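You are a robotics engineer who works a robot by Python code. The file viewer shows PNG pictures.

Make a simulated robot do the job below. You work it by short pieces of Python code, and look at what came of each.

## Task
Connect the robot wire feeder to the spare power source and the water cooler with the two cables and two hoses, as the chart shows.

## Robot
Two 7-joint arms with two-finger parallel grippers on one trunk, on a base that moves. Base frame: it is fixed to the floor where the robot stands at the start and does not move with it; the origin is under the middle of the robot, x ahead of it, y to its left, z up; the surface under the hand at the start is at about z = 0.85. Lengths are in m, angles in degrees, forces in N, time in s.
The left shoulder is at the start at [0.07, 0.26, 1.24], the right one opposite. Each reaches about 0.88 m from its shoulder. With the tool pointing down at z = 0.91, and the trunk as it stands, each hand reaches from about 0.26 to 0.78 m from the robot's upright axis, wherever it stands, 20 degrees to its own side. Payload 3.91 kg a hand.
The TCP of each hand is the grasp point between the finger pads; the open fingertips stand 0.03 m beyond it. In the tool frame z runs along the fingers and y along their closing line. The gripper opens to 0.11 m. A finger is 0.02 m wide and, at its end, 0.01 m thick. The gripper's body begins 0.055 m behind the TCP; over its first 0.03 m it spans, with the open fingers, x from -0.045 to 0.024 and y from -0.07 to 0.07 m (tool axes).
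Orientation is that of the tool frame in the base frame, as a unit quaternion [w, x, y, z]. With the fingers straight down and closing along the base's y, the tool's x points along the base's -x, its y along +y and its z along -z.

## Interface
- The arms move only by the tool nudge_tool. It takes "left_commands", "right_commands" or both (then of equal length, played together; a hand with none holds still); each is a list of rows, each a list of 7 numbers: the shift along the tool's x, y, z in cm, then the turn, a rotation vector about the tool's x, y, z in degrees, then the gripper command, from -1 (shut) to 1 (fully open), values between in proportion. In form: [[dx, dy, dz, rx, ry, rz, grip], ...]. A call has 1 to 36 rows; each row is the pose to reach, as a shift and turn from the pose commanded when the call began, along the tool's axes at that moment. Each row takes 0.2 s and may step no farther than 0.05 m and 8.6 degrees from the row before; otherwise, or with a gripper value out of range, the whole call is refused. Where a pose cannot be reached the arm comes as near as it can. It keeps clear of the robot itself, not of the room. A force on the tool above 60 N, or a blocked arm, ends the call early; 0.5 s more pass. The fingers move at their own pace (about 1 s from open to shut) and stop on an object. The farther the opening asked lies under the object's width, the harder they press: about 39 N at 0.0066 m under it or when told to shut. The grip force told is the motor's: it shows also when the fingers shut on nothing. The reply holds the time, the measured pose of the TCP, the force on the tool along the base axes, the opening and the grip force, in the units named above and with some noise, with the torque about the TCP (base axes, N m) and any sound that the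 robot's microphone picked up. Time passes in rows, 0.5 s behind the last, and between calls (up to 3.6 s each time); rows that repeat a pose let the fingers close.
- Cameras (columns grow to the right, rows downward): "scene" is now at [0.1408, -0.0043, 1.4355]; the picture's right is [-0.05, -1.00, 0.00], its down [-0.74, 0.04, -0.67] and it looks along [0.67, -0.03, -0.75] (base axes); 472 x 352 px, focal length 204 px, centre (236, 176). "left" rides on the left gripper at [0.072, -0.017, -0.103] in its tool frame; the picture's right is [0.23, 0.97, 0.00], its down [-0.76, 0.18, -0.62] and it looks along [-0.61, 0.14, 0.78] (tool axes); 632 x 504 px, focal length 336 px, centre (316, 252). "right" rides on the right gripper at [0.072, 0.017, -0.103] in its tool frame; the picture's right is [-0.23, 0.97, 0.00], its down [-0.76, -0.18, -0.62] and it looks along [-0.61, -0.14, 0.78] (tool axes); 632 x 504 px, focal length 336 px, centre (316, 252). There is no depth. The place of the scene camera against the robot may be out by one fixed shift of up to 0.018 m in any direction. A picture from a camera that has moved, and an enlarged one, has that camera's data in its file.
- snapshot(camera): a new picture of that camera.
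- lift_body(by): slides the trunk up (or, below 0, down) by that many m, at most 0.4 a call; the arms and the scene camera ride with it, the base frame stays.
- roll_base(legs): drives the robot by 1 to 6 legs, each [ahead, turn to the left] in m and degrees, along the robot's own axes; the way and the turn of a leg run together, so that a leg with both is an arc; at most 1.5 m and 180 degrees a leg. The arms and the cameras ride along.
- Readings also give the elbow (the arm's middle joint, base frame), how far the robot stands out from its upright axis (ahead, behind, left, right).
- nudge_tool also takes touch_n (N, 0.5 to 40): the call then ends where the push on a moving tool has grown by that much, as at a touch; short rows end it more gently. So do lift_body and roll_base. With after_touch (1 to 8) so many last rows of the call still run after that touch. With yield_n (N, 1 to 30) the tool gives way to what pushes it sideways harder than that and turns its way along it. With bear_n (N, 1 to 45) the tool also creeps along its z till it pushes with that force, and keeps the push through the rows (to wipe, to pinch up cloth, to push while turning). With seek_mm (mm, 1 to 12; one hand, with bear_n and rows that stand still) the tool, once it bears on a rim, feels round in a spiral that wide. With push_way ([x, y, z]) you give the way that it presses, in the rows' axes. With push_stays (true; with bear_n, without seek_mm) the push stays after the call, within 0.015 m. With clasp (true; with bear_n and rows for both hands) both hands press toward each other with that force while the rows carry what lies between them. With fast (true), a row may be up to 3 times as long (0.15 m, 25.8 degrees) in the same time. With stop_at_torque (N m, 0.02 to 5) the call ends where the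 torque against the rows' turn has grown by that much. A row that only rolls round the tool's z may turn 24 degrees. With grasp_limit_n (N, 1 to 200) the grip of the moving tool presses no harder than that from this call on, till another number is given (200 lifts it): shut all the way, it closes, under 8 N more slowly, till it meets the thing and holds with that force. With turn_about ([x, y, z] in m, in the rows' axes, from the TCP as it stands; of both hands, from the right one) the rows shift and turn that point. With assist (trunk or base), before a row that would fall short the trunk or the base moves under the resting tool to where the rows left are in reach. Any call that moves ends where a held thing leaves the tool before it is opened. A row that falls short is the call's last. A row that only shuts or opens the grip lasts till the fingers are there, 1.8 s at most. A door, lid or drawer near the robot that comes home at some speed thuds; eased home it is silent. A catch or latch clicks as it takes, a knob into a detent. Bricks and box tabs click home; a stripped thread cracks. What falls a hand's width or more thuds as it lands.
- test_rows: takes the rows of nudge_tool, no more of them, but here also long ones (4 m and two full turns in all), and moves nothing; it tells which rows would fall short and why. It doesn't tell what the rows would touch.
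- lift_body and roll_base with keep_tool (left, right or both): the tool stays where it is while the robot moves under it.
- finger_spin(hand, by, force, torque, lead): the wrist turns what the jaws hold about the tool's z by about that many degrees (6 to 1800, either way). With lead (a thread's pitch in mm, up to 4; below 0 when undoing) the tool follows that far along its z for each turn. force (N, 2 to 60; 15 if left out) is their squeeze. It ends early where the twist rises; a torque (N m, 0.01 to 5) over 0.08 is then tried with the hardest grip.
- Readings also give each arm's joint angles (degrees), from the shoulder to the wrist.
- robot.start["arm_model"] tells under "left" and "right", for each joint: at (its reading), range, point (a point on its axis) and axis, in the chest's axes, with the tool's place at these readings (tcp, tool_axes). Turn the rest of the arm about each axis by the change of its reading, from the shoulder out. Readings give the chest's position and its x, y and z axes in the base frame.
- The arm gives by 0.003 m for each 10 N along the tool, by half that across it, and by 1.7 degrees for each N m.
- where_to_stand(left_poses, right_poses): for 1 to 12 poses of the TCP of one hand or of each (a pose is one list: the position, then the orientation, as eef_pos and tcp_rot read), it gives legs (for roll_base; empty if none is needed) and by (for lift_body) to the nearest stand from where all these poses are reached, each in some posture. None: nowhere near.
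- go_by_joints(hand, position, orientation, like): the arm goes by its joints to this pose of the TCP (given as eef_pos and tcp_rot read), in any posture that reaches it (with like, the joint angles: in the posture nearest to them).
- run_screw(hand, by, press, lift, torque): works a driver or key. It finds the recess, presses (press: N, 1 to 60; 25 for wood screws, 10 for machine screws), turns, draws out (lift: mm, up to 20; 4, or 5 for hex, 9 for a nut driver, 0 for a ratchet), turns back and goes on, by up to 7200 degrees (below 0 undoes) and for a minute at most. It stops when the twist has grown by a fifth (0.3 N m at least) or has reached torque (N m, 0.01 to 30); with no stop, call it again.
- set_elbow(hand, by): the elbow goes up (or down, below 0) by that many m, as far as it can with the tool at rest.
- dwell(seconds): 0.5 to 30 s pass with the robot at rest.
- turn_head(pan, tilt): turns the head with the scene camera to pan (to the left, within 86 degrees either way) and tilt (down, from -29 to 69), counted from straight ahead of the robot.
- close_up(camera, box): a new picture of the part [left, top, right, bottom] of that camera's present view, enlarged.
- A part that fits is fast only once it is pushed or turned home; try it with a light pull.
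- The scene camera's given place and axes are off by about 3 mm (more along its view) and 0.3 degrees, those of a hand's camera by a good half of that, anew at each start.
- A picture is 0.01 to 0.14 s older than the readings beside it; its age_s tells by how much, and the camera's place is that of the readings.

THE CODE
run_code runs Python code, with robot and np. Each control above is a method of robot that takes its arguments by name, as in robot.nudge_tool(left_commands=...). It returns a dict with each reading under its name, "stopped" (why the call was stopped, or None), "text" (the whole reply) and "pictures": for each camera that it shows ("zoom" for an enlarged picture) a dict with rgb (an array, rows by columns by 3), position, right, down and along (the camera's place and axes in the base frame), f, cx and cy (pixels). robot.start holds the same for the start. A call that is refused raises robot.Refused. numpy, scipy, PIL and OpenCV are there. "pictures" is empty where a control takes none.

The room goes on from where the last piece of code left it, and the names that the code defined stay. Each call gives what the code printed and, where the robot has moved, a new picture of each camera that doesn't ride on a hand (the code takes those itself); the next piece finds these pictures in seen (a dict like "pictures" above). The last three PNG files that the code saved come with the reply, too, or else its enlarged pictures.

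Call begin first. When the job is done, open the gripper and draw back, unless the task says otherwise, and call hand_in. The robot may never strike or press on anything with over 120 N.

Request:
begin()

```text
The code runs in /workdir/runs/start0.
time_s: 0.0
left_eef_pos: [0.5732, 0.2693, 1.2985]
left_tcp_rot: [0.0, 0.0, 1.0, 0.0]
left_wrist_force: [0.2, -0.2, 0.5]
left_ft_torque: [-0.01, 0.0, 0.01]
left_opening: 0.1101
left_gripper_force: 0.1
left_joint angles: [141.0, 11.7, -140.4, 67.2, -83.6, 58.3, 125.2]
left_elbow: [0.3245, 0.3183, 1.5147]
right_eef_pos: [0.3805, -0.0704, 1.2744]
right_tcp_rot: [0.0, 0.0, 1.0, -0.001]
right_wrist_force: [0.1, -0.9, 0.3]
right_ft_torque: [-0.01, -0.04, 0.02]
right_opening: 0.11
right_gripper_force: 0.0
right_joint angles: [136.5, 13.0, -88.5, 110.2, -83.6, 46.5, -169.4]
right_elbow: [0.3281, -0.3136, 1.5135]
trunk travel left (down, up): [-0.75, 0.19]
robot x, y, heading: [0.0007, 0.0008, -0.1]
stands out: [0.626, 0.284, 0.399, 0.371]
chest position: [0.0006, -0.0005, 1.2404]
chest axes: [[1.0, 0.0, -0.0002], [0.0, 1.0, 0.0], [0.0002, 0.0, 1.0]]
head pan, tilt: [-2.8, 48.2]
at 0 s; pictures: scene
```

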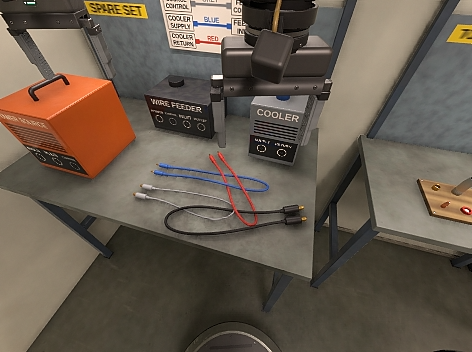

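```python
import numpy as np, json
from PIL import Image
print(robot.start.keys())
print(robot.start["arm_model"])
def save(p,name,scale=1):
    im=Image.fromarray(p['rgb'])
    if scale!=1: im=im.resize((int(im.width*scale),int(im.height*scale)),Image.LANCZOS)
    im.save(name)
r=robot.snapshot(camera='left'); print(r['text']); save(r['pictures']['left'],'l.png')
r=robot.snapshot(camera='right'); save(r['pictures']['right'],'r.png')
r=robot.snapshot(camera='scene'); save(r['pictures']['scene'],'s.png',2.5)
print({k:v for k,v in r['pictures']['scene'].items() if k!='rgb'})
```

```text
dict_keys(['stopped', 'text', 'time_s', 'left_eef_pos', 'left_tcp_rot', 'left_wrist_force', 'left_ft_torque', 'left_opening', 'left_gripper_force', 'left_joint angles', 'left_elbow', 'right_eef_pos', 'right_tcp_rot', 'right_wrist_force', 'right_ft_torque', 'right_opening', 'right_gripper_force', 'right_joint angles', 'right_elbow', 'trunk travel left (down, up)', 'robot x, y, heading', 'stands out', 'chest position', 'chest axes', 'head pan, tilt', 'pictures', 'arm_model'])
{'left': {'at': [141.03, 11.74, -140.37, 67.18, -83.65, 58.25, 125.23], 'range': [[-66.0, 170.0], [-23.0, 147.0], [-147.0, 147.0], [2.0, 144.0], [-84.0, 84.0], [-115.0, 115.0], [-172.0, 172.0]], 'point': [[0.0698, 0.1877, 0.0001], [0.0698, 0.2601, 0.0001], [0.1397, 0.2832, 0.0865], [0.3238, 0.3177, 0.2763], [0.5342, 0.2158, 0.2892], [0.5723, 0.2697, 0.2484], [0.5723, 0.2697, 0.1934]], 'axis': [[0.0, -1.0, 0.0], [-0.7776, 0.0, 0.6287], [-0.6156, -0.2035, -0.7614], [0.3974, 0.7541, -0.5229], [-0.3034, -0.4298, -0.8504], [-0.8167, 0.577, -0.0002], [-0.0003, 0.0, 1.0]], 'slides': [False, False, False, False, False, False, False], 'tcp': [0.5723, 0.2696, 0.0584], 'tool_axes': [[-1.0, 0.0001, -0.0003], [0.0001, 1.0, 0.0], [0.0003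, 0.0, -1.0]]}, 'right': {'at': [136.53, 12.95, -88.54, 110.22, -83.65, 46.54, -169.4], 'range': [[-66.0, 170.0], [-23.0, 147.0], [-147.0, 147.0], [2.0, 144.0], [-84.0, 84.0], [-115.0, 115.0], [-172.0, 172.0]], 'point': [[0.0698, -0.1878, 0.0001], [0.0698, -0.2602, 0.0001], [0.1459, -0.2857, 0.0804], [0.3277, -0.3148, 0.2733], [0.3244, -0.0808, 0.2783], [0.3797, -0.0704, 0.225], [0.3797, -0.0703, 0.17]], 'axis': [[0.0, -1.0, 0.0], [0.7258, 0.0, -0.6879], [0.6704, -0.2242, 0.7073], [-0.7295, -0.0248, 0.6835], [0.676, 0.1263, 0.726], [-0.1844, 0.9829, 0.0007], [0.0001, 0.0007, -1.0]], 'slides': [False, False, False, False, False, False, False], 'tcp': [0.3798, -0.0702, 0.035], 'tool_axes': [[-1.0, -0.0003, -0.0001], [-0.0003, 1.0, 0.0007], [0.0001, 0.0007, -1.0]]}}
taken
{'position': array([ 0.1408, -0.0043,  1.4355]), 'right': array([-4.840e-02, -9.988e-01,  1.000e-04]), 'down': array([-0.7443,  0.036 , -0.6669]), 'along': array([ 0.6661, -0.0323, -0.7451]), 'f': 204.5, 'cx': 236.0, 'cy': 176.0, 'age_s': 0.07}
at 0 s; pictures: l.png, r.png, s.png
```

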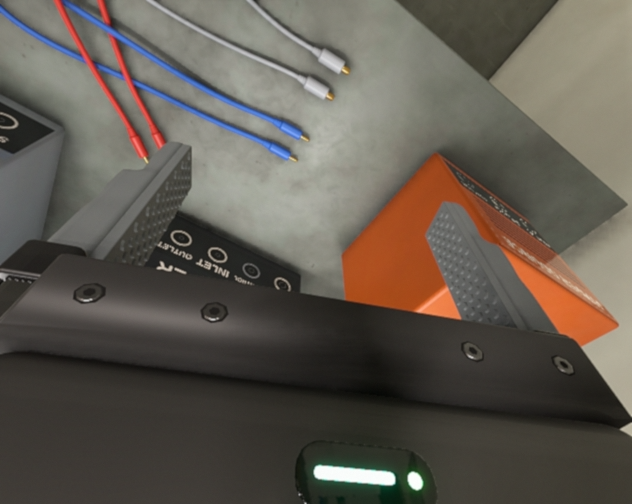

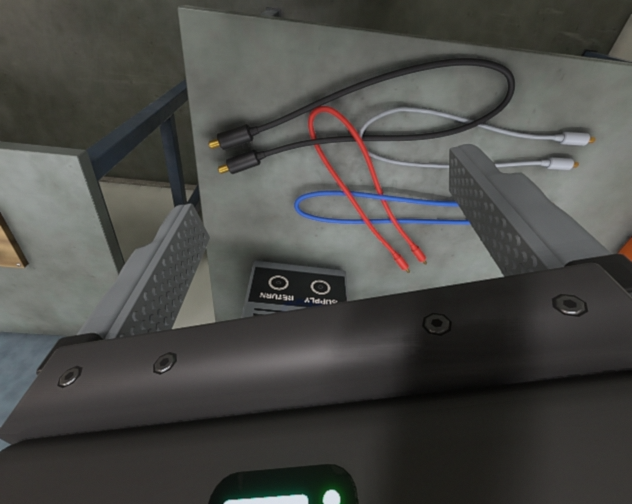

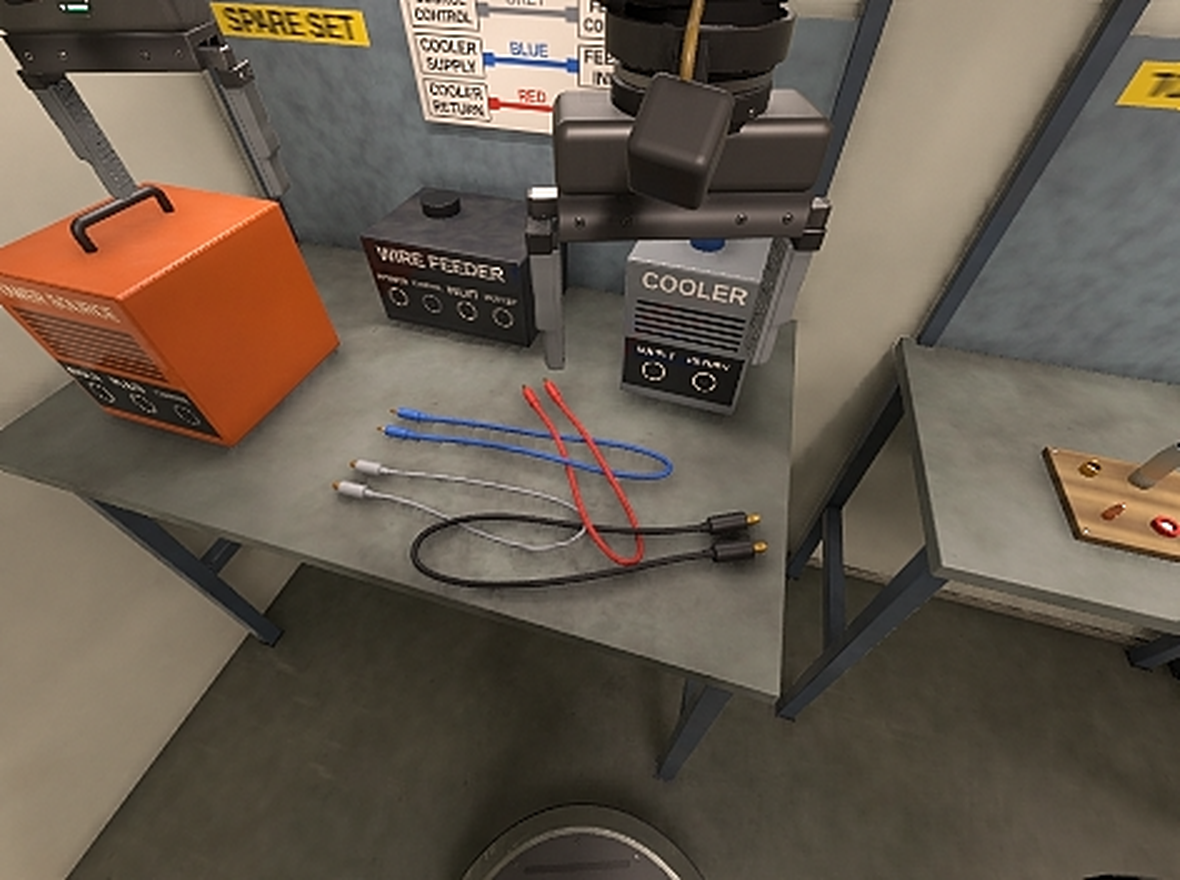

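```python
from scipy.spatial.transform import Rotation as Rot
import cv2
np.set_printoptions(precision=4,suppress=True)
ST={}
def upd(r):
    for k,v in r.items():
        if k not in('pictures','text'): ST[k]=v
    return r
upd(robot.start)
def q2R(q): return Rot.from_quat([q[1],q[2],q[3],q[0]]).as_matrix()
def R2q(R):
    q=Rot.from_matrix(R).as_quat(); return [q[3],q[0],q[1],q[2]]
def pose(h): return np.array(ST[h+'_eef_pos']),q2R(ST[h+'_tcp_rot'])
def ray(p,u,v):
    d=p['along']+p['right']*(u-p['cx'])/p['f']+p['down']*(v-p['cy'])/p['f']
    return np.array(p['position']),d/np.linalg.norm(d)
def onz(p,u,v,z):
    o,d=ray(p,u,v); return o+d*(z-o[2])/d[2]
def proj(p,X):
    d=np.array(X)-p['position']; z=d@p['along']
    return np.array([p['cx']+p['f']*(d@p['right'])/z,p['cy']+p['f']*(d@p['down'])/z])
def tri(rays):
    A=np.zeros((3,3));b=np.zeros(3)
    for o,d in rays:
        M=np.eye(3)-np.outer(d,d);A+=M;b+=M@o
    X=np.linalg.solve(A,b)
    return X,[np.linalg.norm(np.cross(X-o,d)) for o,d in rays]
r=upd(robot.turn_head(pan=0,tilt=15)); print(r['text'])
r=robot.snapshot(camera='scene'); save(r['pictures']['scene'],'s.png',2.5)
```

```text
time_s: 1.4
left_eef_pos: [0.5732, 0.2692, 1.2985]
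left_tcp_rot: [0.0, 0.0, 1.0, 0.0]
left_wrist_force: [0.5, 0.0, 0.1]
left_ft_torque: [-0.03, 0.01, -0.02]
left_opening: 0.1101
left_gripper_force: 0.1
left_joint angles: [141.0, 11.7, -140.4, 67.2, -83.6, 58.3, 125.2]
left_elbow: [0.3245, 0.3183, 1.5147]
right_eef_pos: [0.3805, -0.0704, 1.2743]
right_tcp_rot: [0.0, 0.0, 1.0, -0.001]
right_wrist_force: [-0.3, 0.0, -0.2]
right_ft_torque: [0.0, -0.01, 0.0]
right_opening: 0.11
right_gripper_force: 0.0
right_joint angles: [136.5, 13.0, -88.5, 110.2, -83.6, 46.5, -169.4]
right_elbow: [0.3281, -0.3136, 1.5135]
trunk travel left (down, up): [-0.75, 0.19]
robot x, y, heading: [0.0007, 0.0008, -0.1]
stands out: [0.626, 0.284, 0.399, 0.371]
chest position: [0.0006, -0.0006, 1.2404]
chest axes: [[1.0, 0.0, -0.0002], [0.0, 1.0, 0.0], [0.0002, 0.0, 1.0]]
head pan, tilt: [0.0, 15.1]
at 1 s; pictures: scene, s.png
```

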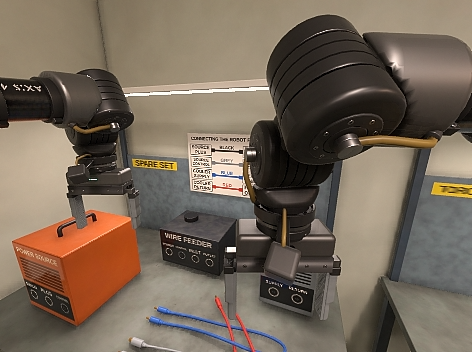

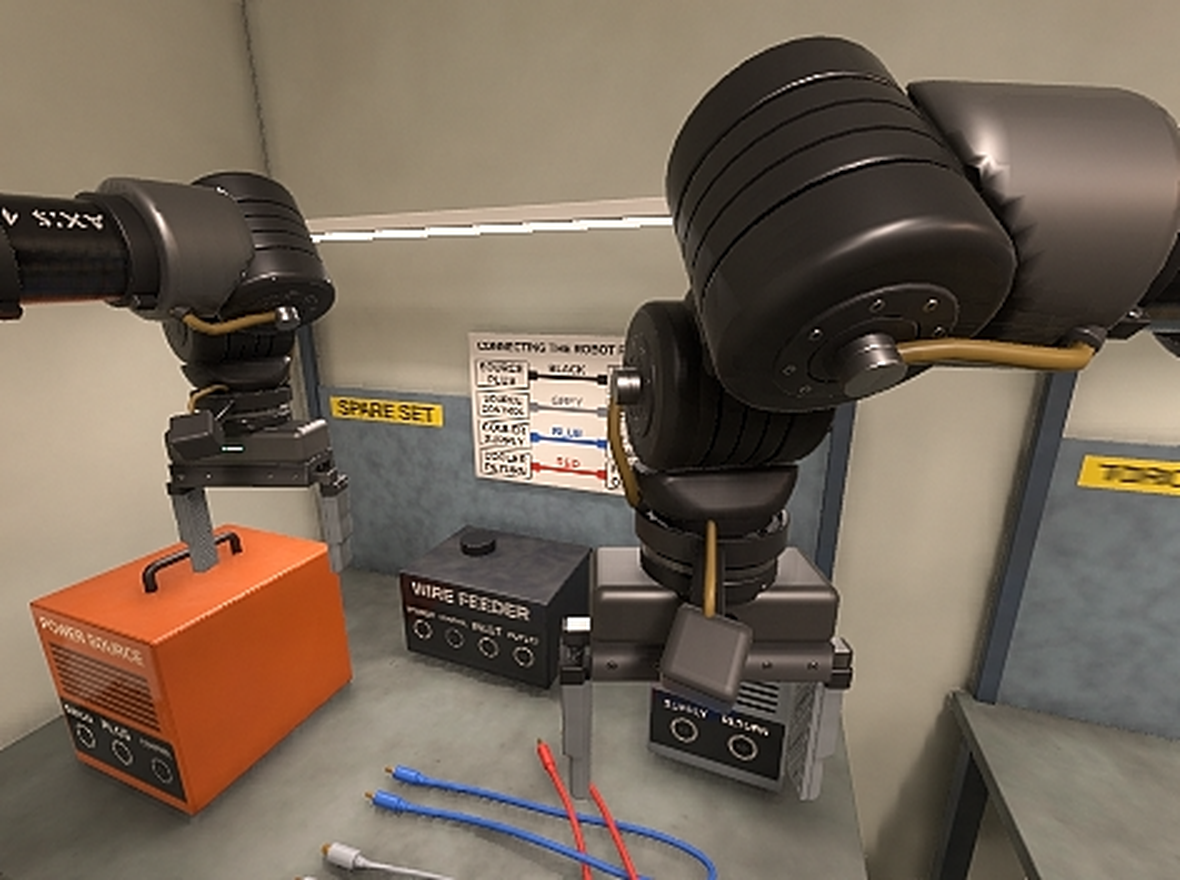

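```python
GR={'left':1.0,'right':1.0}
def mkrows(p0,R0,wps,g,step=0.03,astep=7.0):
    # wps: list of (p,R) in base; rows relative to p0,R0
    rows=[];pc,Rc=p0,R0
    for p,R in wps:
        p=np.array(p,float)
        rv=Rot.from_matrix(Rc.T@R).as_rotvec()
        n=int(max(1,np.ceil(np.linalg.norm(p-pc)/step-1e-6),np.ceil(np.degrees(np.linalg.norm(rv))/astep-1e-6)))
        for i in range(1,n+1):
            pi=pc+(p-pc)*i/n; Ri=Rc@Rot.from_rotvec(rv*i/n).as_matrix()
            rows.append(list(R0.T@(pi-p0)*100)+list(np.degrees(Rot.from_matrix(R0.T@Ri).as_rotvec()))+[g])
        pc,Rc=p,R
    return [[float(x) for x in r] for r in rows]
def brief(h,r=None):
    p,R=pose(h)
    print(h,'t',ST['time_s'],'p',p,'z',R[:,2],'y',R[:,1],'F',ST[h+'_wrist_force'],'T',ST[h+'_ft_torque'],'open',ST[h+'_opening'],'gf',ST[h+'_gripper_force'],'J',ST[h+'_joint angles'])
    if r is not None:
        if r.get('stopped'): print('  STOPPED:',r['stopped'])
        for l in r['text'].split('\n'):
            k=l.split(':')[0]
            if k not in KNOWN: print('  >',l)
KNOWN=set(['time_s','left_eef_pos','left_tcp_rot','left_wrist_force','left_ft_torque','left_opening','left_gripper_force','left_joint angles','left_elbow','right_eef_pos','right_tcp_rot','right_wrist_force','right_ft_torque','right_opening','right_gripper_force','right_joint angles','right_elbow','trunk travel left (down, up)','robot x, y, heading','stands out','chest position','chest axes','head pan, tilt'])
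def move(h,p=None,R=None,g=None,step=0.03,astep=7.0,wps=None,hold=0,quiet=False,**kw):
    p0,R0=pose(h)
    if g is not None: GR[h]=g
    if wps is None: wps=[(p0 if p is None else p, R0 if R is None else R)]
    rows=mkrows(p0,R0,wps,GR[h],step,astep)
    rows+= [rows[-1]]*hold
    if len(rows)>36: raise Exception('too many rows %d'%len(rows))
    r=upd(robot.nudge_tool(**{h+'_commands':rows},**kw))
    if not quiet or r.get('stopped'): brief(h,r)
    return r
def test(h,p=None,R=None,wps=None):
    p0,R0=pose(h)
    if wps is None: wps=[(p0 if p is None else p, R0 if R is None else R)]
    rows=mkrows(p0,R0,wps,GR[h],0.049,8.5)
    r=robot.test_rows(**{h+'_commands':rows}); print(len(rows),r['text']); return r
def snap(c,name=None,scale=1):
    p=robot.snapshot(camera=c)['pictures'][c]
    if name: save(p,name,scale)
    return p
def zoom(c,box,name=None):
    r=robot.close_up(camera=c,box=[int(b) for b in box]); p=r['pictures']['zoom']
    if name: save(p,name)
    return p
r=move('right',[0.38,-0.40,1.27])
s=snap('scene','s.png',2.5)
z=zoom('scene',[175,120,290,206],'z.png'); print({k:v for k,v in z.items() if k!='rgb'},z['rgb'].shape)
```

```text
right t 3.0 p [ 0.3792 -0.1896  1.2726] z [ 0.    -0.002 -1.   ] y [ 0.     1.    -0.002] F [-0.9, 0.0, 0.0] T [-0.02, -0.03, -0.02] open 0.11 gf 0.1 J [169.6, 16.2, -143.3, 122.7, -33.5, 53.7, -172.6]
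  > right hand out of reach, approached as far as the arm can: row 5 (row 5: joint 1, 7 at its end (1 is at the shoulder); short by 0.03 m and 0.0 degrees)
  > right joints allow a turn about the tool's z of: [350.0, 0.0]
{'position': array([0.1607, 0.0003, 1.4956]), 'right': array([ 0.0002, -1.    ,  0.0002]), 'down': array([-0.2603, -0.0003, -0.9655]), 'along': array([ 0.9655,  0.0002, -0.2603]), 'f': 837.1, 'cx': 250.3, 'cy': 229.2, 'age_s': 0.08} (352, 472, 3)
at 3 s; pictures: scene, s.png, z.png
```

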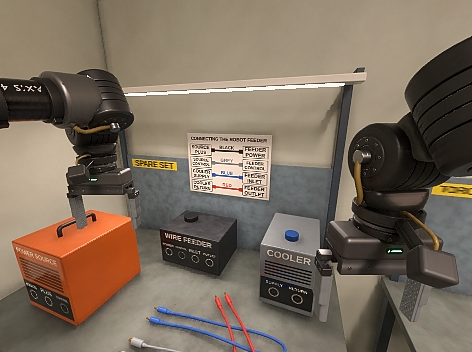

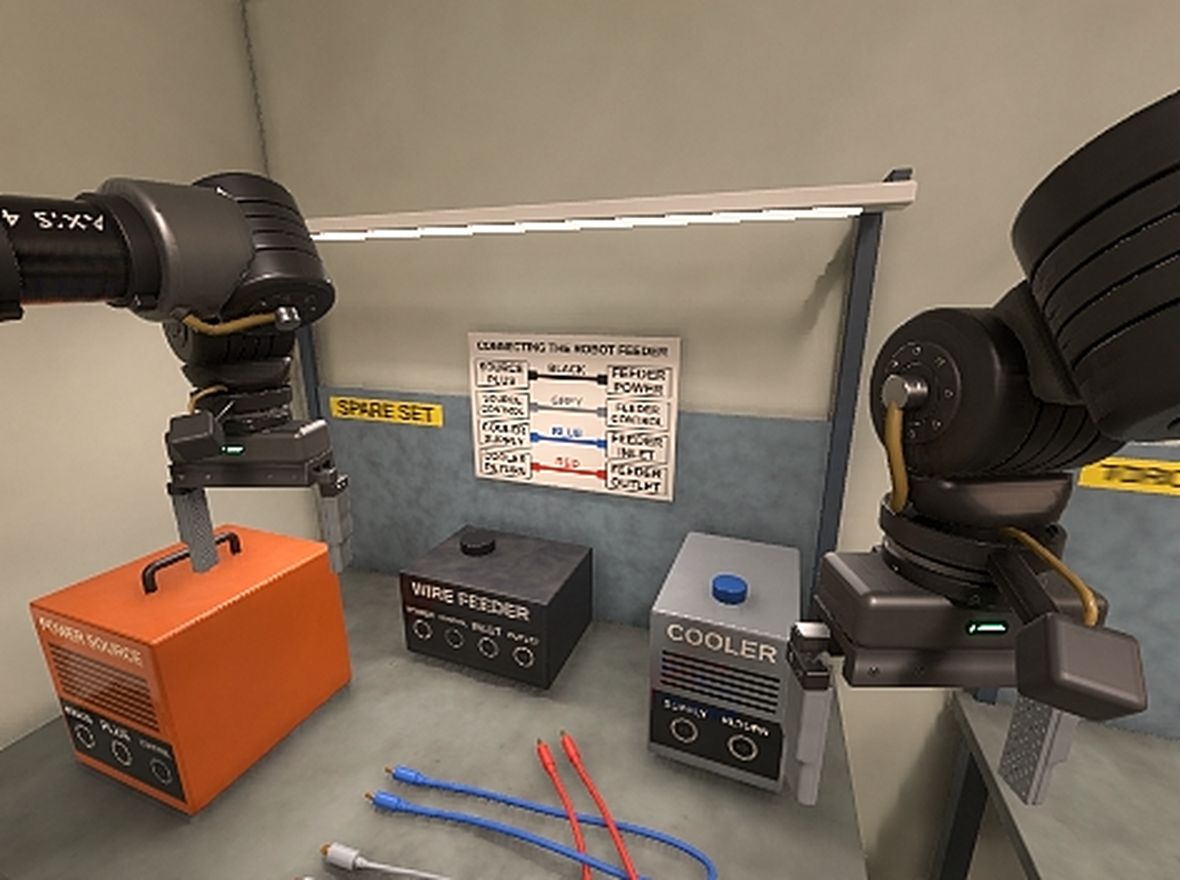

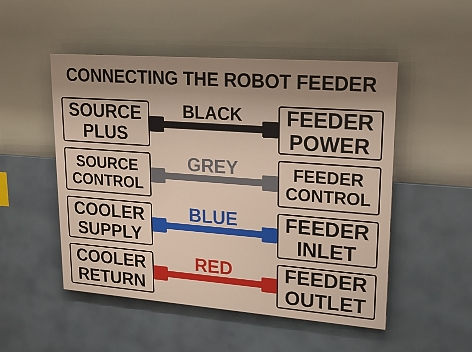

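```python
zA=zoom('scene',[10,262,90,322],'z1.png')
zB=zoom('scene',[155,222,235,282],'z2.png')
zC=zoom('scene',[248,262,328,322],'z3.png')
S1=s
```

```text
at 3 s; pictures: z1.png, z2.png, z3.png
```

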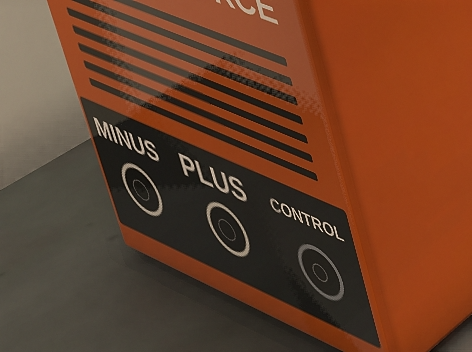

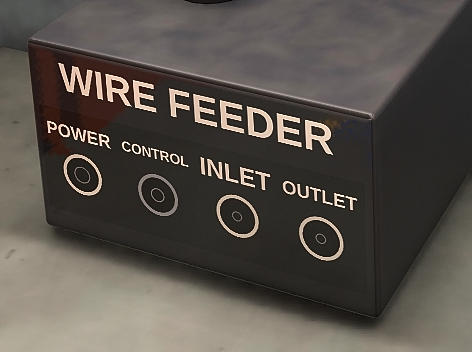

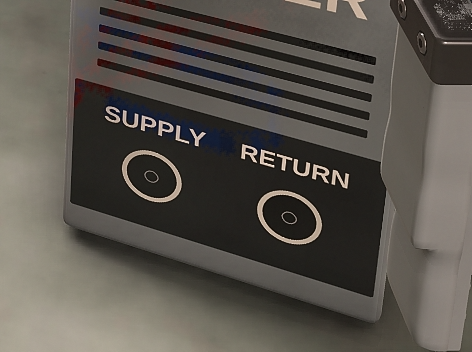

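```python
r=upd(robot.turn_head(pan=12,tilt=48))
S2=snap('scene','s.png',2.5)
print({k:v for k,v in S2.items() if k!='rgb'})
```

```text
{'position': array([0.139 , 0.0189, 1.436 ]), 'right': array([ 0.2081, -0.9781,  0.    ]), 'down': array([-0.7268, -0.1546, -0.6693]), 'along': array([ 0.6546,  0.1392, -0.743 ]), 'f': 204.5, 'cx': 236.0, 'cy': 176.0, 'age_s': 0.094}
at 4 s; pictures: scene, s.png
```

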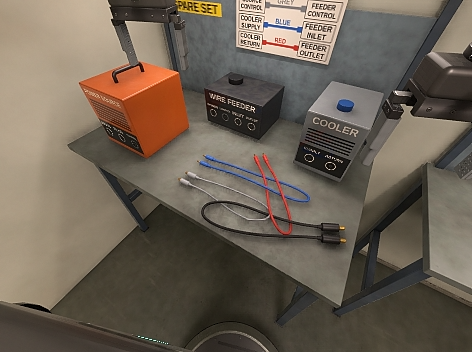

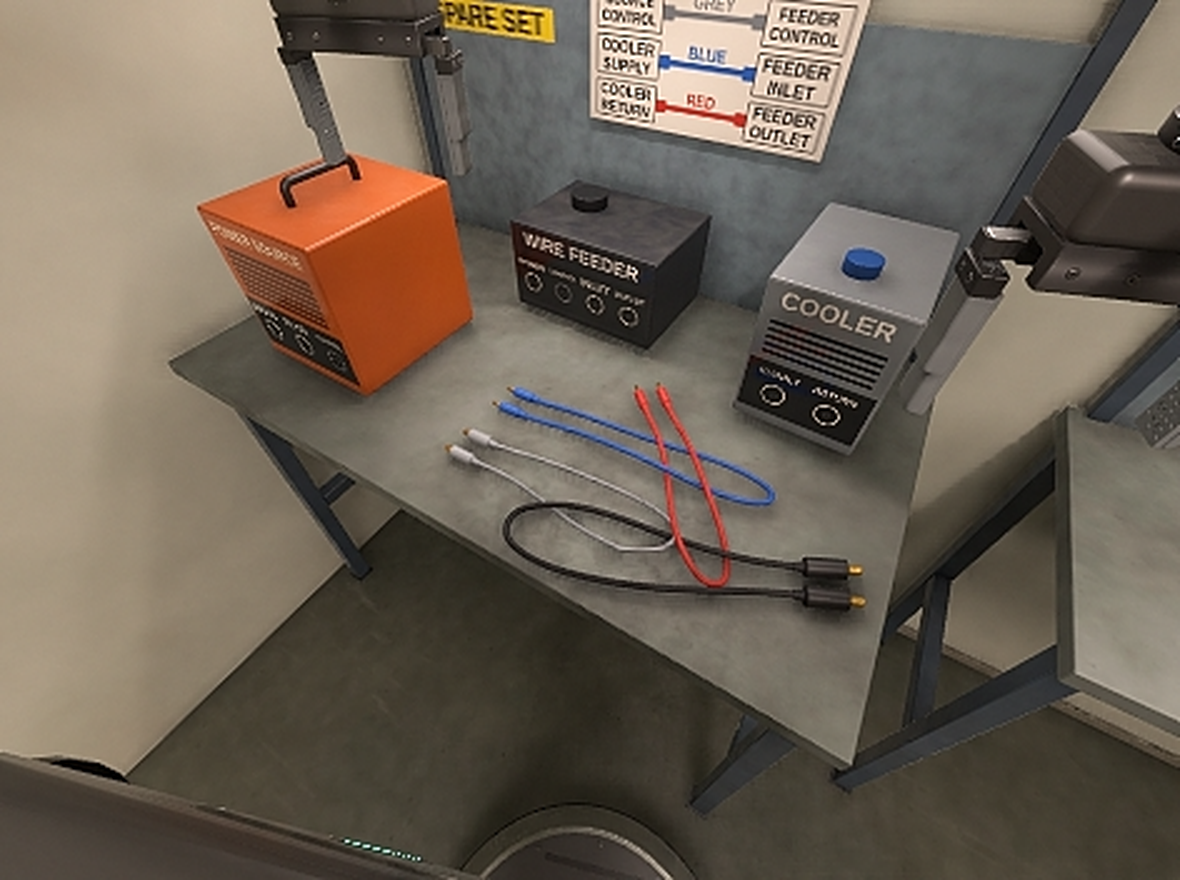

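```python
z1=zoom('scene',[165,140,245,200],'z1.png')
z2=zoom('scene',[280,200,360,260],'z2.png')
z3=zoom('scene',[195,145,325,245],'z3.png')
for n,(u,v) in dict(tblFL=(170,362),tblFR=(853,765),tblBR=(935,398),srcFR=(365,397),srcFL=(272,350),srcBR=(472,320),fedFL=(521,305),fedFR=(648,350),coolFL=(734,410),coolFR=(848,457),blue1=(520,394),blue2=(508,409),grey1=(478,437),grey2=(460,455),red1=(641,399),red2=(664,397),blk1=(826,569),blk2=(828,598)).items():
    print(n,onz(S2,u/2.5,v/2.5,0.85))
```

```text
tblFL [0.6826 0.9025 0.85  ]
tblFR [ 0.2893 -0.2129  0.85  ]
tblBR [ 0.867  -0.4139  0.85  ]
srcFR [0.6716 0.5161 0.85  ]
srcFL [0.7512 0.7451 0.85  ]
srcBR [0.9163 0.4202 0.85  ]
fedFL [0.986  0.3418 0.85  ]
fedFR [0.8946 0.0709 0.85  ]
coolFL [ 0.7684 -0.087   0.85  ]
coolFR [ 0.7022 -0.2564  0.85  ]
blue1 [0.7325 0.2652 0.85  ]
blue2 [0.694  0.2737 0.85  ]
grey1 [0.6253 0.2999 0.85  ]
grey2 [0.5849 0.3135 0.85  ]
red1 [0.7627 0.0648 0.85  ]
red2 [0.7755 0.028  0.85  ]
blk1 [ 0.5035 -0.2069  0.85  ]
blk2 [ 0.464  -0.2056  0.85  ]
at 4 s; pictures: z1.png, z2.png, z3.png
```

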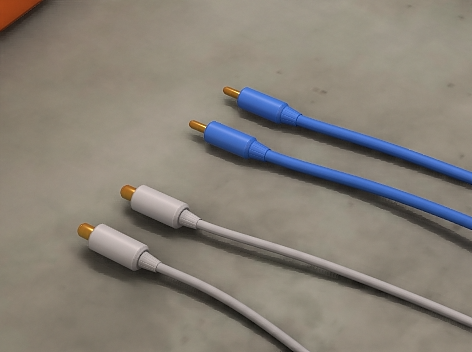

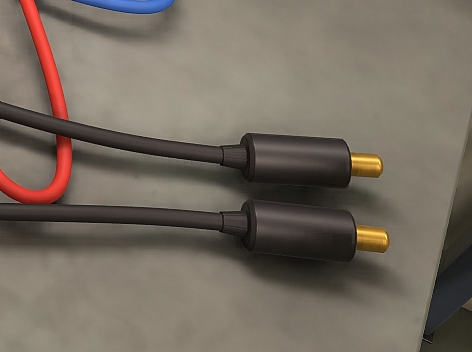

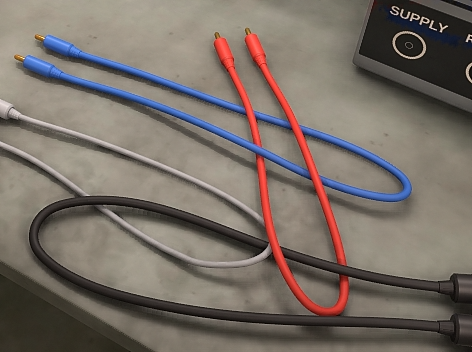

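```python
L0=snap('left','l.png',1.5); R0p=snap('right','r.png',1.5)
zc=zoom('scene',[250,195,310,240],'z3.png')
```

```text
at 4 s; pictures: l.png, r.png, z3.png
```

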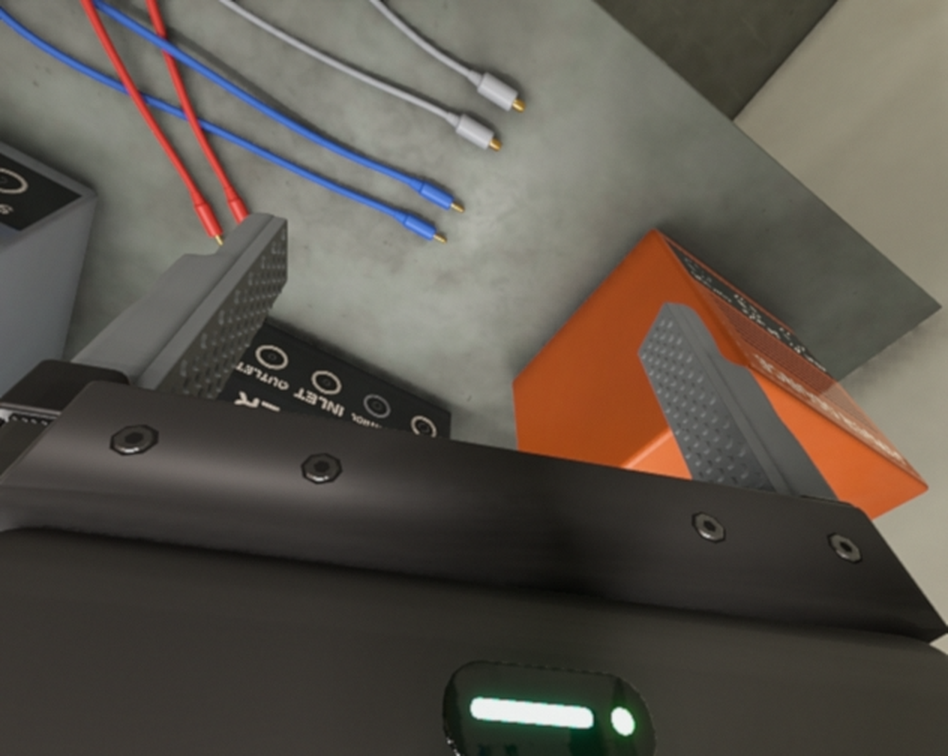

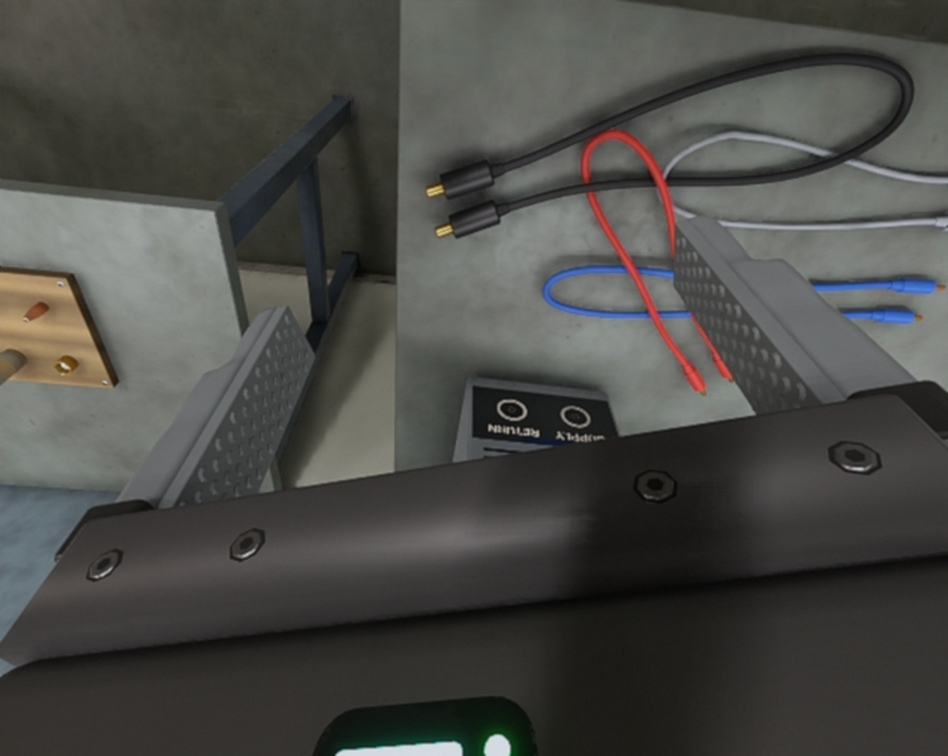

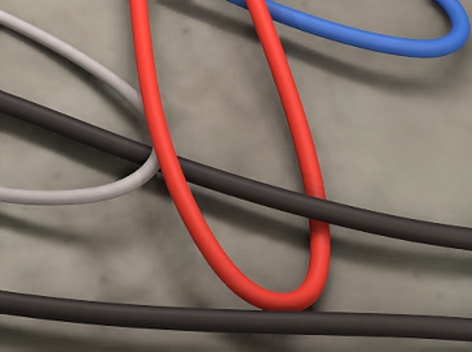

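```python
def T2(a,b):
    X,e=tri([ray(p,u,v) for p,u,v in (a,b)]); return X,np.round(e,4)
print('blue1 tip',T2((L0,446/1.5,240/1.5),(R0p,922/1.5,317/1.5)))
print('blue2 tip',T2((L0,463/1.5,209/1.5),(R0p,946/1.5,287/1.5)))
print('red2 tip',T2((L0,221/1.5,243/1.5),(R0p,703/1.5,395/1.5)))
print('supply',T2((L0,8/1.5,181/1.5),(R0p,575/1.5,416/1.5)),T2((zC,151.5,176.5),(R0p,575/1.5,416/1.5)))
print('return',T2((zC,289,218),(R0p,512/1.5,409/1.5)))
for n,a,b in [('POWER',(82,175),(424,427)),('CONTROL',(157.5,196),(376,405)),('INLET',(237,216),(326,381)),('OUTLET',(321,238.5),(272,356))]:
    print(n,T2((zB,*a),(L0,b[0]/1.5,b[1]/1.5)))
print('tblFL',T2((S2,170/2.5,362/2.5),(L0,941/1.5,307/1.5)))
print('srcFR',T2((S2,365/2.5,397/2.5),(L0,656/1.5,229/1.5)))
AM=robot.start['arm_model']
def fk(h,q,full=False):
    m=AM[h]; R=np.eye(3); t=np.zeros(3); pts=[];axs=[]
    for i in range(7):
        a=np.array(m['axis'][i]);a=a/np.linalg.norm(a);c=np.array(m['point'][i])
        pts.append(R@c+t);axs.append(R@a)
        Ri=Rot.from_rotvec(a*np.radians(q[i]-m['at'][i])).as_matrix()
        t=t+R@(c-Ri@c); R=R@Ri
    p=R@np.array(m['tcp'])+t; Rt=R@np.array(m['tool_axes']).T
    if full: return p,Rt,np.array(pts),np.array(axs)
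    return p,Rt
for h in ('left','right'):
    p,R,pts,axs=fk(h,[0]*7,True); print(h,p,'\n',R,'\n',pts,'\n',axs)
print(fk('right',ST['right_joint angles'])[0]+ST['chest position'],ST['right_eef_pos'])
```

```text
blue1 tip (array([0.7356, 0.2751, 0.8622]), array([0.0029, 0.0029]))
blue2 tip (array([0.6953, 0.286 , 0.866 ]), array([0.0027, 0.0027]))
red2 tip (array([0.7986, 0.0267, 0.8633]), array([0.0054, 0.0054]))
supply (array([ 0.7529, -0.1465,  0.9107]), array([0.0047, 0.0047])) (array([ 0.8099, -0.1452,  0.856 ]), array([0.0014, 0.0014]))
return (array([ 0.7866, -0.2302,  0.8457]), array([0.001, 0.001]))
POWER (array([0.9487, 0.2959, 0.938 ]), array([0.0033, 0.0033]))
CONTROL (array([0.9243, 0.2325, 0.9381]), array([0.0037, 0.0037]))
INLET (array([0.9012, 0.1704, 0.9377]), array([0.0028, 0.0028]))
OUTLET (array([0.8805, 0.1079, 0.9349]), array([0.0026, 0.0026]))
tblFL (array([0.6844, 0.9053, 0.848 ]), array([0.0001, 0.0001]))
srcFR (array([0.6676, 0.5073, 0.8559]), array([0.0038, 0.0038]))
left [ 0.0699  0.2601 -0.8779] 
 [[-1.     -0.      0.0001]
 [-0.      1.      0.0001]
 [-0.0001  0.0001 -1.    ]] 
 [[ 0.0698  0.1877  0.0001]
 [ 0.0698  0.2601  0.0001]
 [ 0.0698  0.2601 -0.1134]
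 [ 0.1008  0.2602 -0.3783]
 [ 0.0699  0.2601 -0.6103]
 [ 0.0699  0.2602 -0.6879]
 [ 0.0699  0.2601 -0.7429]] 
 [[ 0.     -1.      0.    ]
 [ 1.      0.      0.0002]
 [-0.0002 -0.      1.    ]
 [-0.0001 -1.      0.    ]
 [ 1.     -0.      0.0002]
 [-0.0001 -1.     -0.    ]
 [-0.0001 -0.0001  1.    ]]
right [ 0.0701 -0.2604 -0.8778] 
 [[-1.      0.0002  0.    ]
 [ 0.0002  1.     -0.0001]
 [-0.     -0.0001 -1.    ]] 
 [[ 0.0698 -0.1878  0.0001]
 [ 0.0698 -0.2602  0.0001]
 [ 0.0698 -0.2603 -0.1134]
 [ 0.1009 -0.2602 -0.3783]
 [ 0.07   -0.2603 -0.6103]
 [ 0.07   -0.2603 -0.6878]
 [ 0.07   -0.2604 -0.7428]] 
 [[ 0.     -1.      0.    ]
 [-1.      0.     -0.0001]
 [ 0.0001 -0.0001 -1.    ]
 [ 0.     -1.      0.0002]
 [-1.      0.     -0.    ]
 [-0.     -1.      0.0002]
 [ 0.     -0.0001 -1.    ]]
[ 0.3797 -0.1905  1.2727] [0.3794, -0.1897, 1.2724]
at 4 s; pictures: none, as the robot has not moved
```

```python
from scipy.optimize import least_squares
RNG=np.array(AM['left']['range'])
def Rz(a): return Rot.from_euler('z',a,degrees=True).as_matrix()
def toolR(head,tilt,roll=0):
    # fingers lean forward (toward heading) by tilt from straight down; camera at the back
    t=np.radians(tilt)
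    z=np.array([np.sin(t),0,-np.cos(t)]); y=np.array([0,1.,0]); x=np.cross(y,z)
    return Rz(head)@Rot.from_euler('x',roll,degrees=True).as_matrix()@np.column_stack([x,y,z])
QN=np.array([20,35,0,75,0,0,0.])
def ik(h,p,R,chest=None,q0=None,w=0.004):
    if chest is None: cp,cR=np.array(ST['chest position']),np.array(ST['chest axes']).T
    else: cp,cR=np.array(chest[:3]),Rz(chest[3])
    pl=cR.T@(np.array(p)-cp); Rl=cR.T@R
    mid=RNG.mean(1);half=(RNG[:,1]-RNG[:,0])/2
    def f(q):
        a,b=fk(h,q)
        return np.r_[(a-pl)*10,Rot.from_matrix(Rl.T@b).as_rotvec()*2,w*((q-mid)/half)**3*5,w*(q[1]-40)/40]
    best=None
    for s in ([q0] if q0 is not None else [QN,[40,50,40,60,0,0,0],[40,50,-40,60,0,0,0]]):
        r=least_squares(f,np.clip(np.array(s,float),RNG[:,0]+1,RNG[:,1]-1),bounds=(RNG[:,0],RNG[:,1]),x_scale=30,max_nfev=80)
        if best is None or r.cost<best.cost: best=r
    q=best.x; a,b,pts,_=fk(h,q,True)
    return q,np.linalg.norm(a-pl),np.degrees(np.linalg.norm(Rot.from_matrix(Rl.T@b).as_rotvec())),cR@pts[3]+cp
TH=-19.4
U=Rz(TH)[:,0];V=Rz(TH)[:,1]
def tw(u,v,z=0): return U*u+V*v+np.array([0,0,z])
def wt(p): return np.array([p@U,p@V,p[2]])
def chk(name,h,p,head,tilt,chest=None):
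    q,e,ea,el=ik(h,p,toolR(head,tilt),chest)
    print(f'{name:10s}{h:6s}',np.round(q),'err %.3f %.1f'%(e,ea),'elbow',np.round(el,2))
b=tw(0.06,0.22); ch=[b[0],b[1],1.24,TH]
print(ch)
for h in('left','right'):
    chk('red',h,[0.76,0.04,0.88],18,35,ch)
    chk('blue',h,[0.72,0.23,0.88],85,35,ch)
    chk('grey',h,[0.60,0.28,0.88],85,35,ch)
    chk('black',h,[0.48,-0.18,0.88],-90,35,ch)
    chk('return',h,[0.69,-0.21,0.935],TH,35,ch)
    chk('supply',h,[0.72,-0.13,0.935],TH,35,ch)
    chk('outlet',h,[0.85,0.12,0.96],TH,35,ch)
    chk('inlet',h,[0.87,0.18,0.96],TH,35,ch)
    chk('power',h,[0.92,0.31,0.96],TH,35,ch)
    chk('plus',h,[0.67,0.63,0.94],TH,35,ch)
```

```text
[np.float64(0.12966880849127077), np.float64(0.18757931683545), 1.24, -19.4]
red       left   [  46.    0.  -57.   74.   13. -101.   73.] err 0.000 0.0 elbow [0.54 0.29 0.99]
blue      left   [ 79. -23. 107.  33.  84.  50.  11.] err 0.030 9.8 elbow [0.57 0.18 1.16]
grey      left   [  11.   24.  -34.  121.    0. -115.  131.] err 0.062 26.1 elbow [0.41 0.51 0.9 ]
black     left   [ 66. -12. -86.  77. -54. -31.  89.] err 0.000 0.0 elbow [0.56 0.2  1.09]
return    left   [ 61. -23. -55.  45. -28. -72.  86.] err 0.013 4.0 elbow [0.51 0.15 1.09]
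supply    left   [ 57. -15. -47.  57. -39. -80.  87.] err 0.000 0.0 elbow [0.54 0.19 1.06]
outlet    left   [ 40.  -1.  -8.  86. -26. -91.  34.] err 0.000 0.0 elbow [0.53 0.31 0.97]
inlet     left   [ 82.  31. -86.  82. -63. -33. 131.] err 0.000 0.0 elbow [0.66 0.46 1.19]
power     left   [ 75.  45. -74.  78. -60. -27. 110.] err 0.000 0.0 elbow [0.63 0.55 1.17]
plus      left   [ 34. 106. -73. 118. -15. -11.  98.] err 0.000 0.0 elbow [0.37 0.77 1.31]
red       right  [ 66.   2. -75.  66. -52. -36.  92.] err 0.000 0.0 elbow [ 0.44 -0.18  1.09]
blue      right  [  83.  -23. -122.   41.  -29.   33.   71.] err 0.005 1.3 elbow [ 0.48 -0.03  1.18]
grey      right  [ 72. -15. -94.  70. -52.  -3.  64.] err 0.000 0.0 elbow [ 0.47 -0.07  1.13]
black     right  [  21.   26.  -46.  119.    0. -115.  109.] err 0.033 13.7 elbow [ 0.2  -0.27  0.92]
return    right  [ 33.   2. -21.  95.  27. -92.  -6.] err 0.000 0.0 elbow [ 0.32 -0.16  0.94]
supply    right  [ 36.  -0. -30.  90.  14. -92.  16.] err 0.000 0.0 elbow [ 0.35 -0.15  0.95]
outlet    right  [ 66. -23. -52.  38. -29. -67.  82.] err 0.018 5.0 elbow [ 0.46 -0.03  1.12]
inlet     right  [ 66. -23. -60.  41. -29. -60.  90.] err 0.046 12.5 elbow [ 0.46 -0.02  1.12]
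power     right  [ 67. -23. -74.  45. -24. -45. 102.] err 0.126 27.7 elbow [ 0.46 -0.02  1.12]
plus      right  [ 44. -23. -88.  77.  -6. -53.  98.] err 0.232 47.5 elbow [0.39 0.01 1.  ]
at 4 s; pictures: none, as the robot has not moved
```

```python
import time
def ikm(h,p,R,chest=None,starts=None):
    out=[]
    for s in starts or [[30,20,0,70,0,-50,0],[50,60,-70,70,-40,-20,90],[20,40,50,70,40,-40,-60]]:
        q,e,ea,el=ik(h,p,R,chest,s)
        m=np.min(np.minimum(q-RNG[:,0],RNG[:,1]-q))
        out.append((m-1000*e-5*ea,q,e,ea,el))
    out.sort(key=lambda x:-x[0]); return out[0]
def chk(name,h,p,head,tilt,chest=None):
    m,q,e,ea,el=ikm(h,p,toolR(head,tilt),chest)
    print(f'{name:8s}{h:6s}',np.round(q),'m %.0f err %.3f %.1f'%(m,e,ea),'elbow',np.round(el,2))
t=time.time()
for zc,uu in((1.40,0.08),):
  b=tw(uu,0.33); ch=[b[0],b[1],zc,TH]; print(ch)
  for h in('left','right'):
    chk('red',h,[0.76,0.04,0.88],18,35,ch)
    chk('blue',h,[0.72,0.23,0.88],85,35,ch)
    chk('grey',h,[0.60,0.28,0.88],85,35,ch)
    chk('black',h,[0.48,-0.18,0.88],-90,35,ch)
    chk('return',h,[0.69,-0.21,0.935],TH,35,ch)
    chk('supply',h,[0.72,-0.13,0.935],TH,35,ch)
    chk('outlet',h,[0.85,0.12,0.96],TH,35,ch)
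    chk('inlet',h,[0.87,0.18,0.96],TH,35,ch)
    chk('power',h,[0.92,0.31,0.96],TH,35,ch)
    chk('plus',h,[0.67,0.63,0.94],TH,35,ch)
print(time.time()-t)
```

```text
[np.float64(0.18507098615743015), np.float64(0.28469058657201207), 1.4, -19.4]
red     left   [ 48. -23. -67.  20.  -4. -66. 103.] m -11 err 0.005 1.2 elbow [0.52 0.26 1.18]
blue    left   [  38.   -8.  -58.   45.   35. -109.  113.] m 6 err 0.000 0.0 elbow [0.54 0.36 1.12]
grey    left   [  18.    5.  -51.   84.    0. -115.  149.] m -61 err 0.026 7.0 elbow [0.47 0.47 1.05]
black   left   [ 39. -23. -82.  45. -22. -29.  43.] m -70 err 0.038 6.5 elbow [0.48 0.27 1.14]
return  left   [ 51. -23. -78.  39. -12. -47.  90.] m -173 err 0.088 16.9 elbow [0.53 0.25 1.19]
supply  left   [ 51. -23. -73.  34. -12. -52.  85.] m -82 err 0.040 8.3 elbow [0.53 0.25 1.19]
outlet  left   [ 49.   7. -57.  64. -33. -61.  86.] m 30 err 0.000 0.0 elbow [0.62 0.43 1.16]
inlet   left   [ 46.  14. -52.  70. -36. -60.  83.] m 37 err 0.000 0.0 elbow [0.62 0.48 1.15]
power   left   [ 37.  23. -32.  73. -39. -56.  67.] m 45 err 0.000 0.0 elbow [0.6  0.55 1.13]
plus    left   [-32.  41.  22. 117. -47. -37.  63.] m 27 err 0.000 0.0 elbow [0.31 0.79 1.15]
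red     right  [ 45.  12. -67.  63. -32. -33.  60.] m 35 err 0.000 0.0 elbow [ 0.41 -0.12  1.14]
blue    right  [  63.  -14. -112.   32.  -38.   26.   40.] m 9 err 0.000 0.0 elbow [0.5  0.02 1.22]
grey    right  [ 49.   0. -88.  70. -49. -13.  38.] m 23 err 0.000 0.0 elbow [ 0.45 -0.05  1.15]
black   right  [  18.   35.  -59.  100.   23. -102.  101.] m 13 err 0.000 0.0 elbow [ 0.21 -0.2   1.09]
return  right  [ 28.  27. -27.  81. -38. -56.  65.] m 46 err 0.000 0.0 elbow [ 0.29 -0.19  1.11]
supply  right  [ 36.  24. -45.  80. -35. -58.  79.] m 47 err 0.000 0.0 elbow [ 0.33 -0.19  1.13]
outlet  right  [ 53. -12. -62.  41. -20. -58.  80.] m 10 err 0.000 0.0 elbow [0.48 0.02 1.19]
inlet   right  [ 55. -23. -61.  26. -11. -53.  73.] m -18 err 0.009 1.8 elbow [0.49 0.08 1.22]
power   right  [ 55. -23. -74.  35. -14. -46.  88.] m -159 err 0.081 15.4 elbow [0.49 0.09 1.21]
plus    right  [ 31. -23. -92.  68.   3. -57.  87.] m -324 err 0.157 33.6 elbow [0.39 0.13 1.11]
15.840372800827026
at 4 s; pictures: none, as the robot has not moved
```

```python
r=upd(robot.lift_body(by=0.15)); brief('left',r); print(ST['chest position'])
def goj(h,p,R,like=None):
    if like is None:
        m,q,e,ea,el=ikm(h,p,R); like=q; print('like',np.round(q),m,np.round(el,2))
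    r=upd(robot.go_by_joints(hand=h,position=[float(x) for x in p],orientation=[float(x) for x in R2q(R)],like=[float(x) for x in like])); brief(h,r); return r
for h,y in(('right',-0.30),('left',0.30)):
    p=[0.47,y,1.20];R=toolR(0,50)
    print(ikm(h,p,R))
```

```text
left t 6.9 p [0.5736 0.2695 1.4479] z [ 0.  0. -1.] y [0. 1. 0.] F [0.6, -0.2, 0.0] T [-0.03, 0.03, -0.01] open 0.1101 gf 0.0 J [141.2, 11.4, -141.0, 66.7, -83.7, 58.9, 124.7]
[0.0009, -0.0005, 1.3875]
(np.float64(-19.869905528335174), array([  20.476 ,   -8.5143,   15.5011,  144.    ,    1.1237, -114.9393,
        -18.664 ]), np.float64(0.01195450960190895), np.float64(1.5830791852855632), array([ 0.2299, -0.2129,  1.0462]))
(np.float64(-19.524830486673117), array([  20.6203,   -8.823 ,   16.0495,  144.    ,    1.0552, -114.9762,
        -19.2304]), np.float64(0.011733415109415822), np.float64(1.558283075451465), array([0.2305, 0.2101, 1.0468]))
at 7 s; pictures: scene
```

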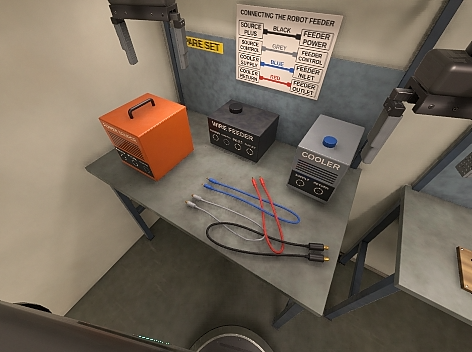

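```python
for q in ([-10,30,0,110,-25,-45,25],[-15,25,0,105,-20,-40,20],[0,30,-10,100,-30,-45,35]):
    p,R,pts,_=fk('right',q,True); print(p+ST['chest position'],R[:,2],R[:,1],pts[3]+ST['chest position'])
for h,y in(('right',-0.32),('left',0.30)):
    p=[0.47,y,1.10];R=toolR(0,45)
    print(ikm(h,p,R,starts=[[-10,30,0,110,-25,-45,25],[20,60,-40,110,-25,-45,55]]))
```

```text
[ 0.4833 -0.3776  0.9277] [ 0.7383  0.0361 -0.6735] [-0.2502  0.942  -0.2238] [ 0.0444 -0.4499  1.0595]
[ 0.4462 -0.3657  0.8672] [ 0.7017  0.0537 -0.7104] [-0.225   0.9629 -0.1494] [ 0.012  -0.4207  1.0483]
[ 0.5143 -0.3344  0.8887] [ 0.6534  0.1156 -0.7481] [-0.2842  0.9534 -0.1009] [ 0.1013 -0.4453  1.0572]
(np.float64(5.208093345240644), array([  91.4956,   56.6575, -115.4871,  138.5295,  -56.6441,  -60.8792,
        158.0072]), np.float64(8.284885198336075e-05), np.float64(0.03591515333099148), array([ 0.3023, -0.5614,  1.3801]))
(np.float64(0.4811487661811138), array([  99.9817,   46.6166, -128.6261,  139.1776,  -56.6095,  -63.0224,
        171.1213]), np.float64(0.00011915727505714631), np.float64(0.05567574961738347), array([0.3474, 0.5179, 1.4165]))
at 7 s; pictures: none, as the robot has not moved
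```

```python
print(wt(onz(S2,65/2.5,850/2.5,0)),wt(onz(S2,400/2.5,512/2.5,0)))
print('legs',wt(onz(S2,360/2.5,575/2.5,0)),wt(onz(S2,700/2.5,808/2.5,0)))
r=upd(robot.turn_head(pan=0,tilt=69)); snap('scene','s.png',2)
print(ST['stands out'])
```

```text
[-0.4054  1.0902 -0.    ] [0.6191 1.1126 0.    ]
legs [0.3891 1.0483 0.    ] [ 0.3908 -0.0692  0.    ]
[0.626, 0.284, 0.396, 0.421]
at 8 s; pictures: scene, s.png
```

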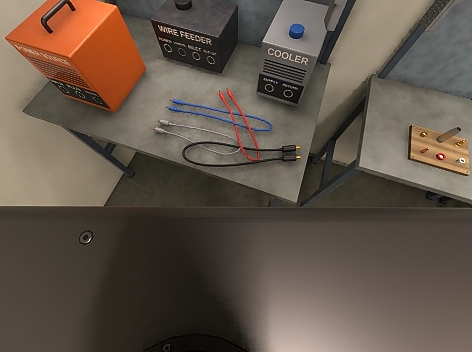

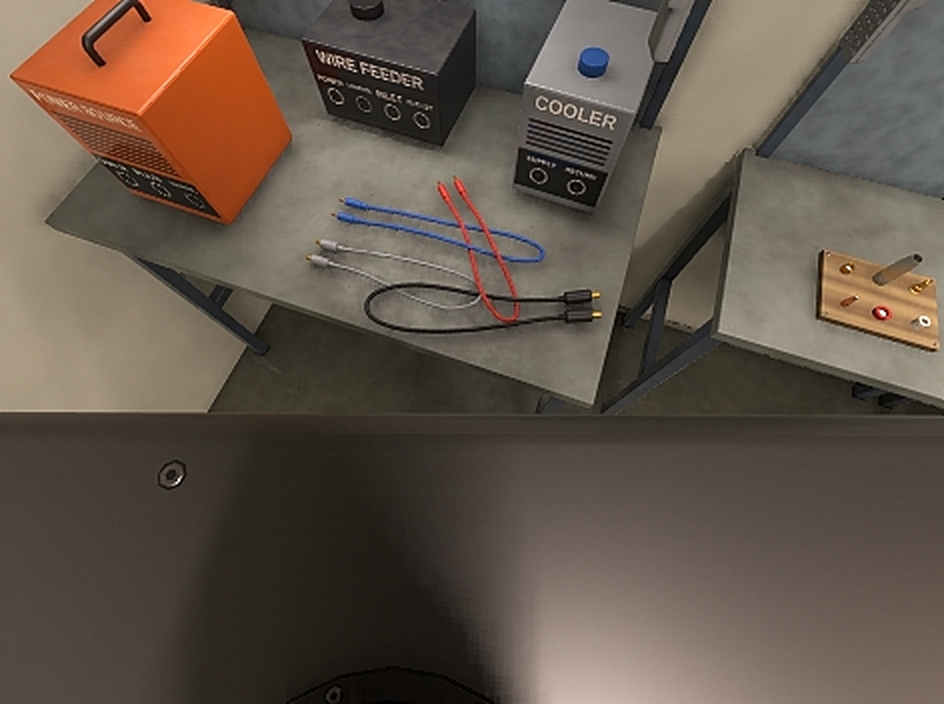

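```python
def drive_to(u,v,head,back=False):
    x,y,h=ST['robot x, y, heading']; t=tw(u,v); d=t[:2]-np.array([x,y]); L=float(np.linalg.norm(d)); a=np.degrees(np.arctan2(d[1],d[0]))
    if back: a+=180;L=-L
    w=lambda a:(a+180)%360-180
    legs=[[0,float(w(a-h))],[L,0],[0,float(w(head-a))]]
    print(legs); r=upd(robot.roll_base(legs=legs)); brief('left',r); b=ST['robot x, y, heading']; print(b,wt(np.array([b[0],b[1],0]))); return r
r=drive_to(0.04,0.25,TH)
r=upd(robot.turn_head(pan=0,tilt=45)); s=snap('scene','s.png',2.5)
```

```text
[[0, 61.66281003431379], [0.2521428610614569, 0], [0, -80.9628100343138]]
left t 16.2 p [0.7511 0.2928 1.4485] z [-0.0003 -0.002  -1.    ] y [ 0.3237  0.9462 -0.002 ] F [0.3, 0.8, -0.3] T [0.0, -0.01, 0.04] open 0.1101 gf 0.0 J [141.1, 11.3, -141.0, 66.5, -84.0, 58.9, 124.4]
[0.118, 0.2227, -18.7] [0.0373 0.2493 0.    ]
at 18 s; pictures: scene, s.png
```

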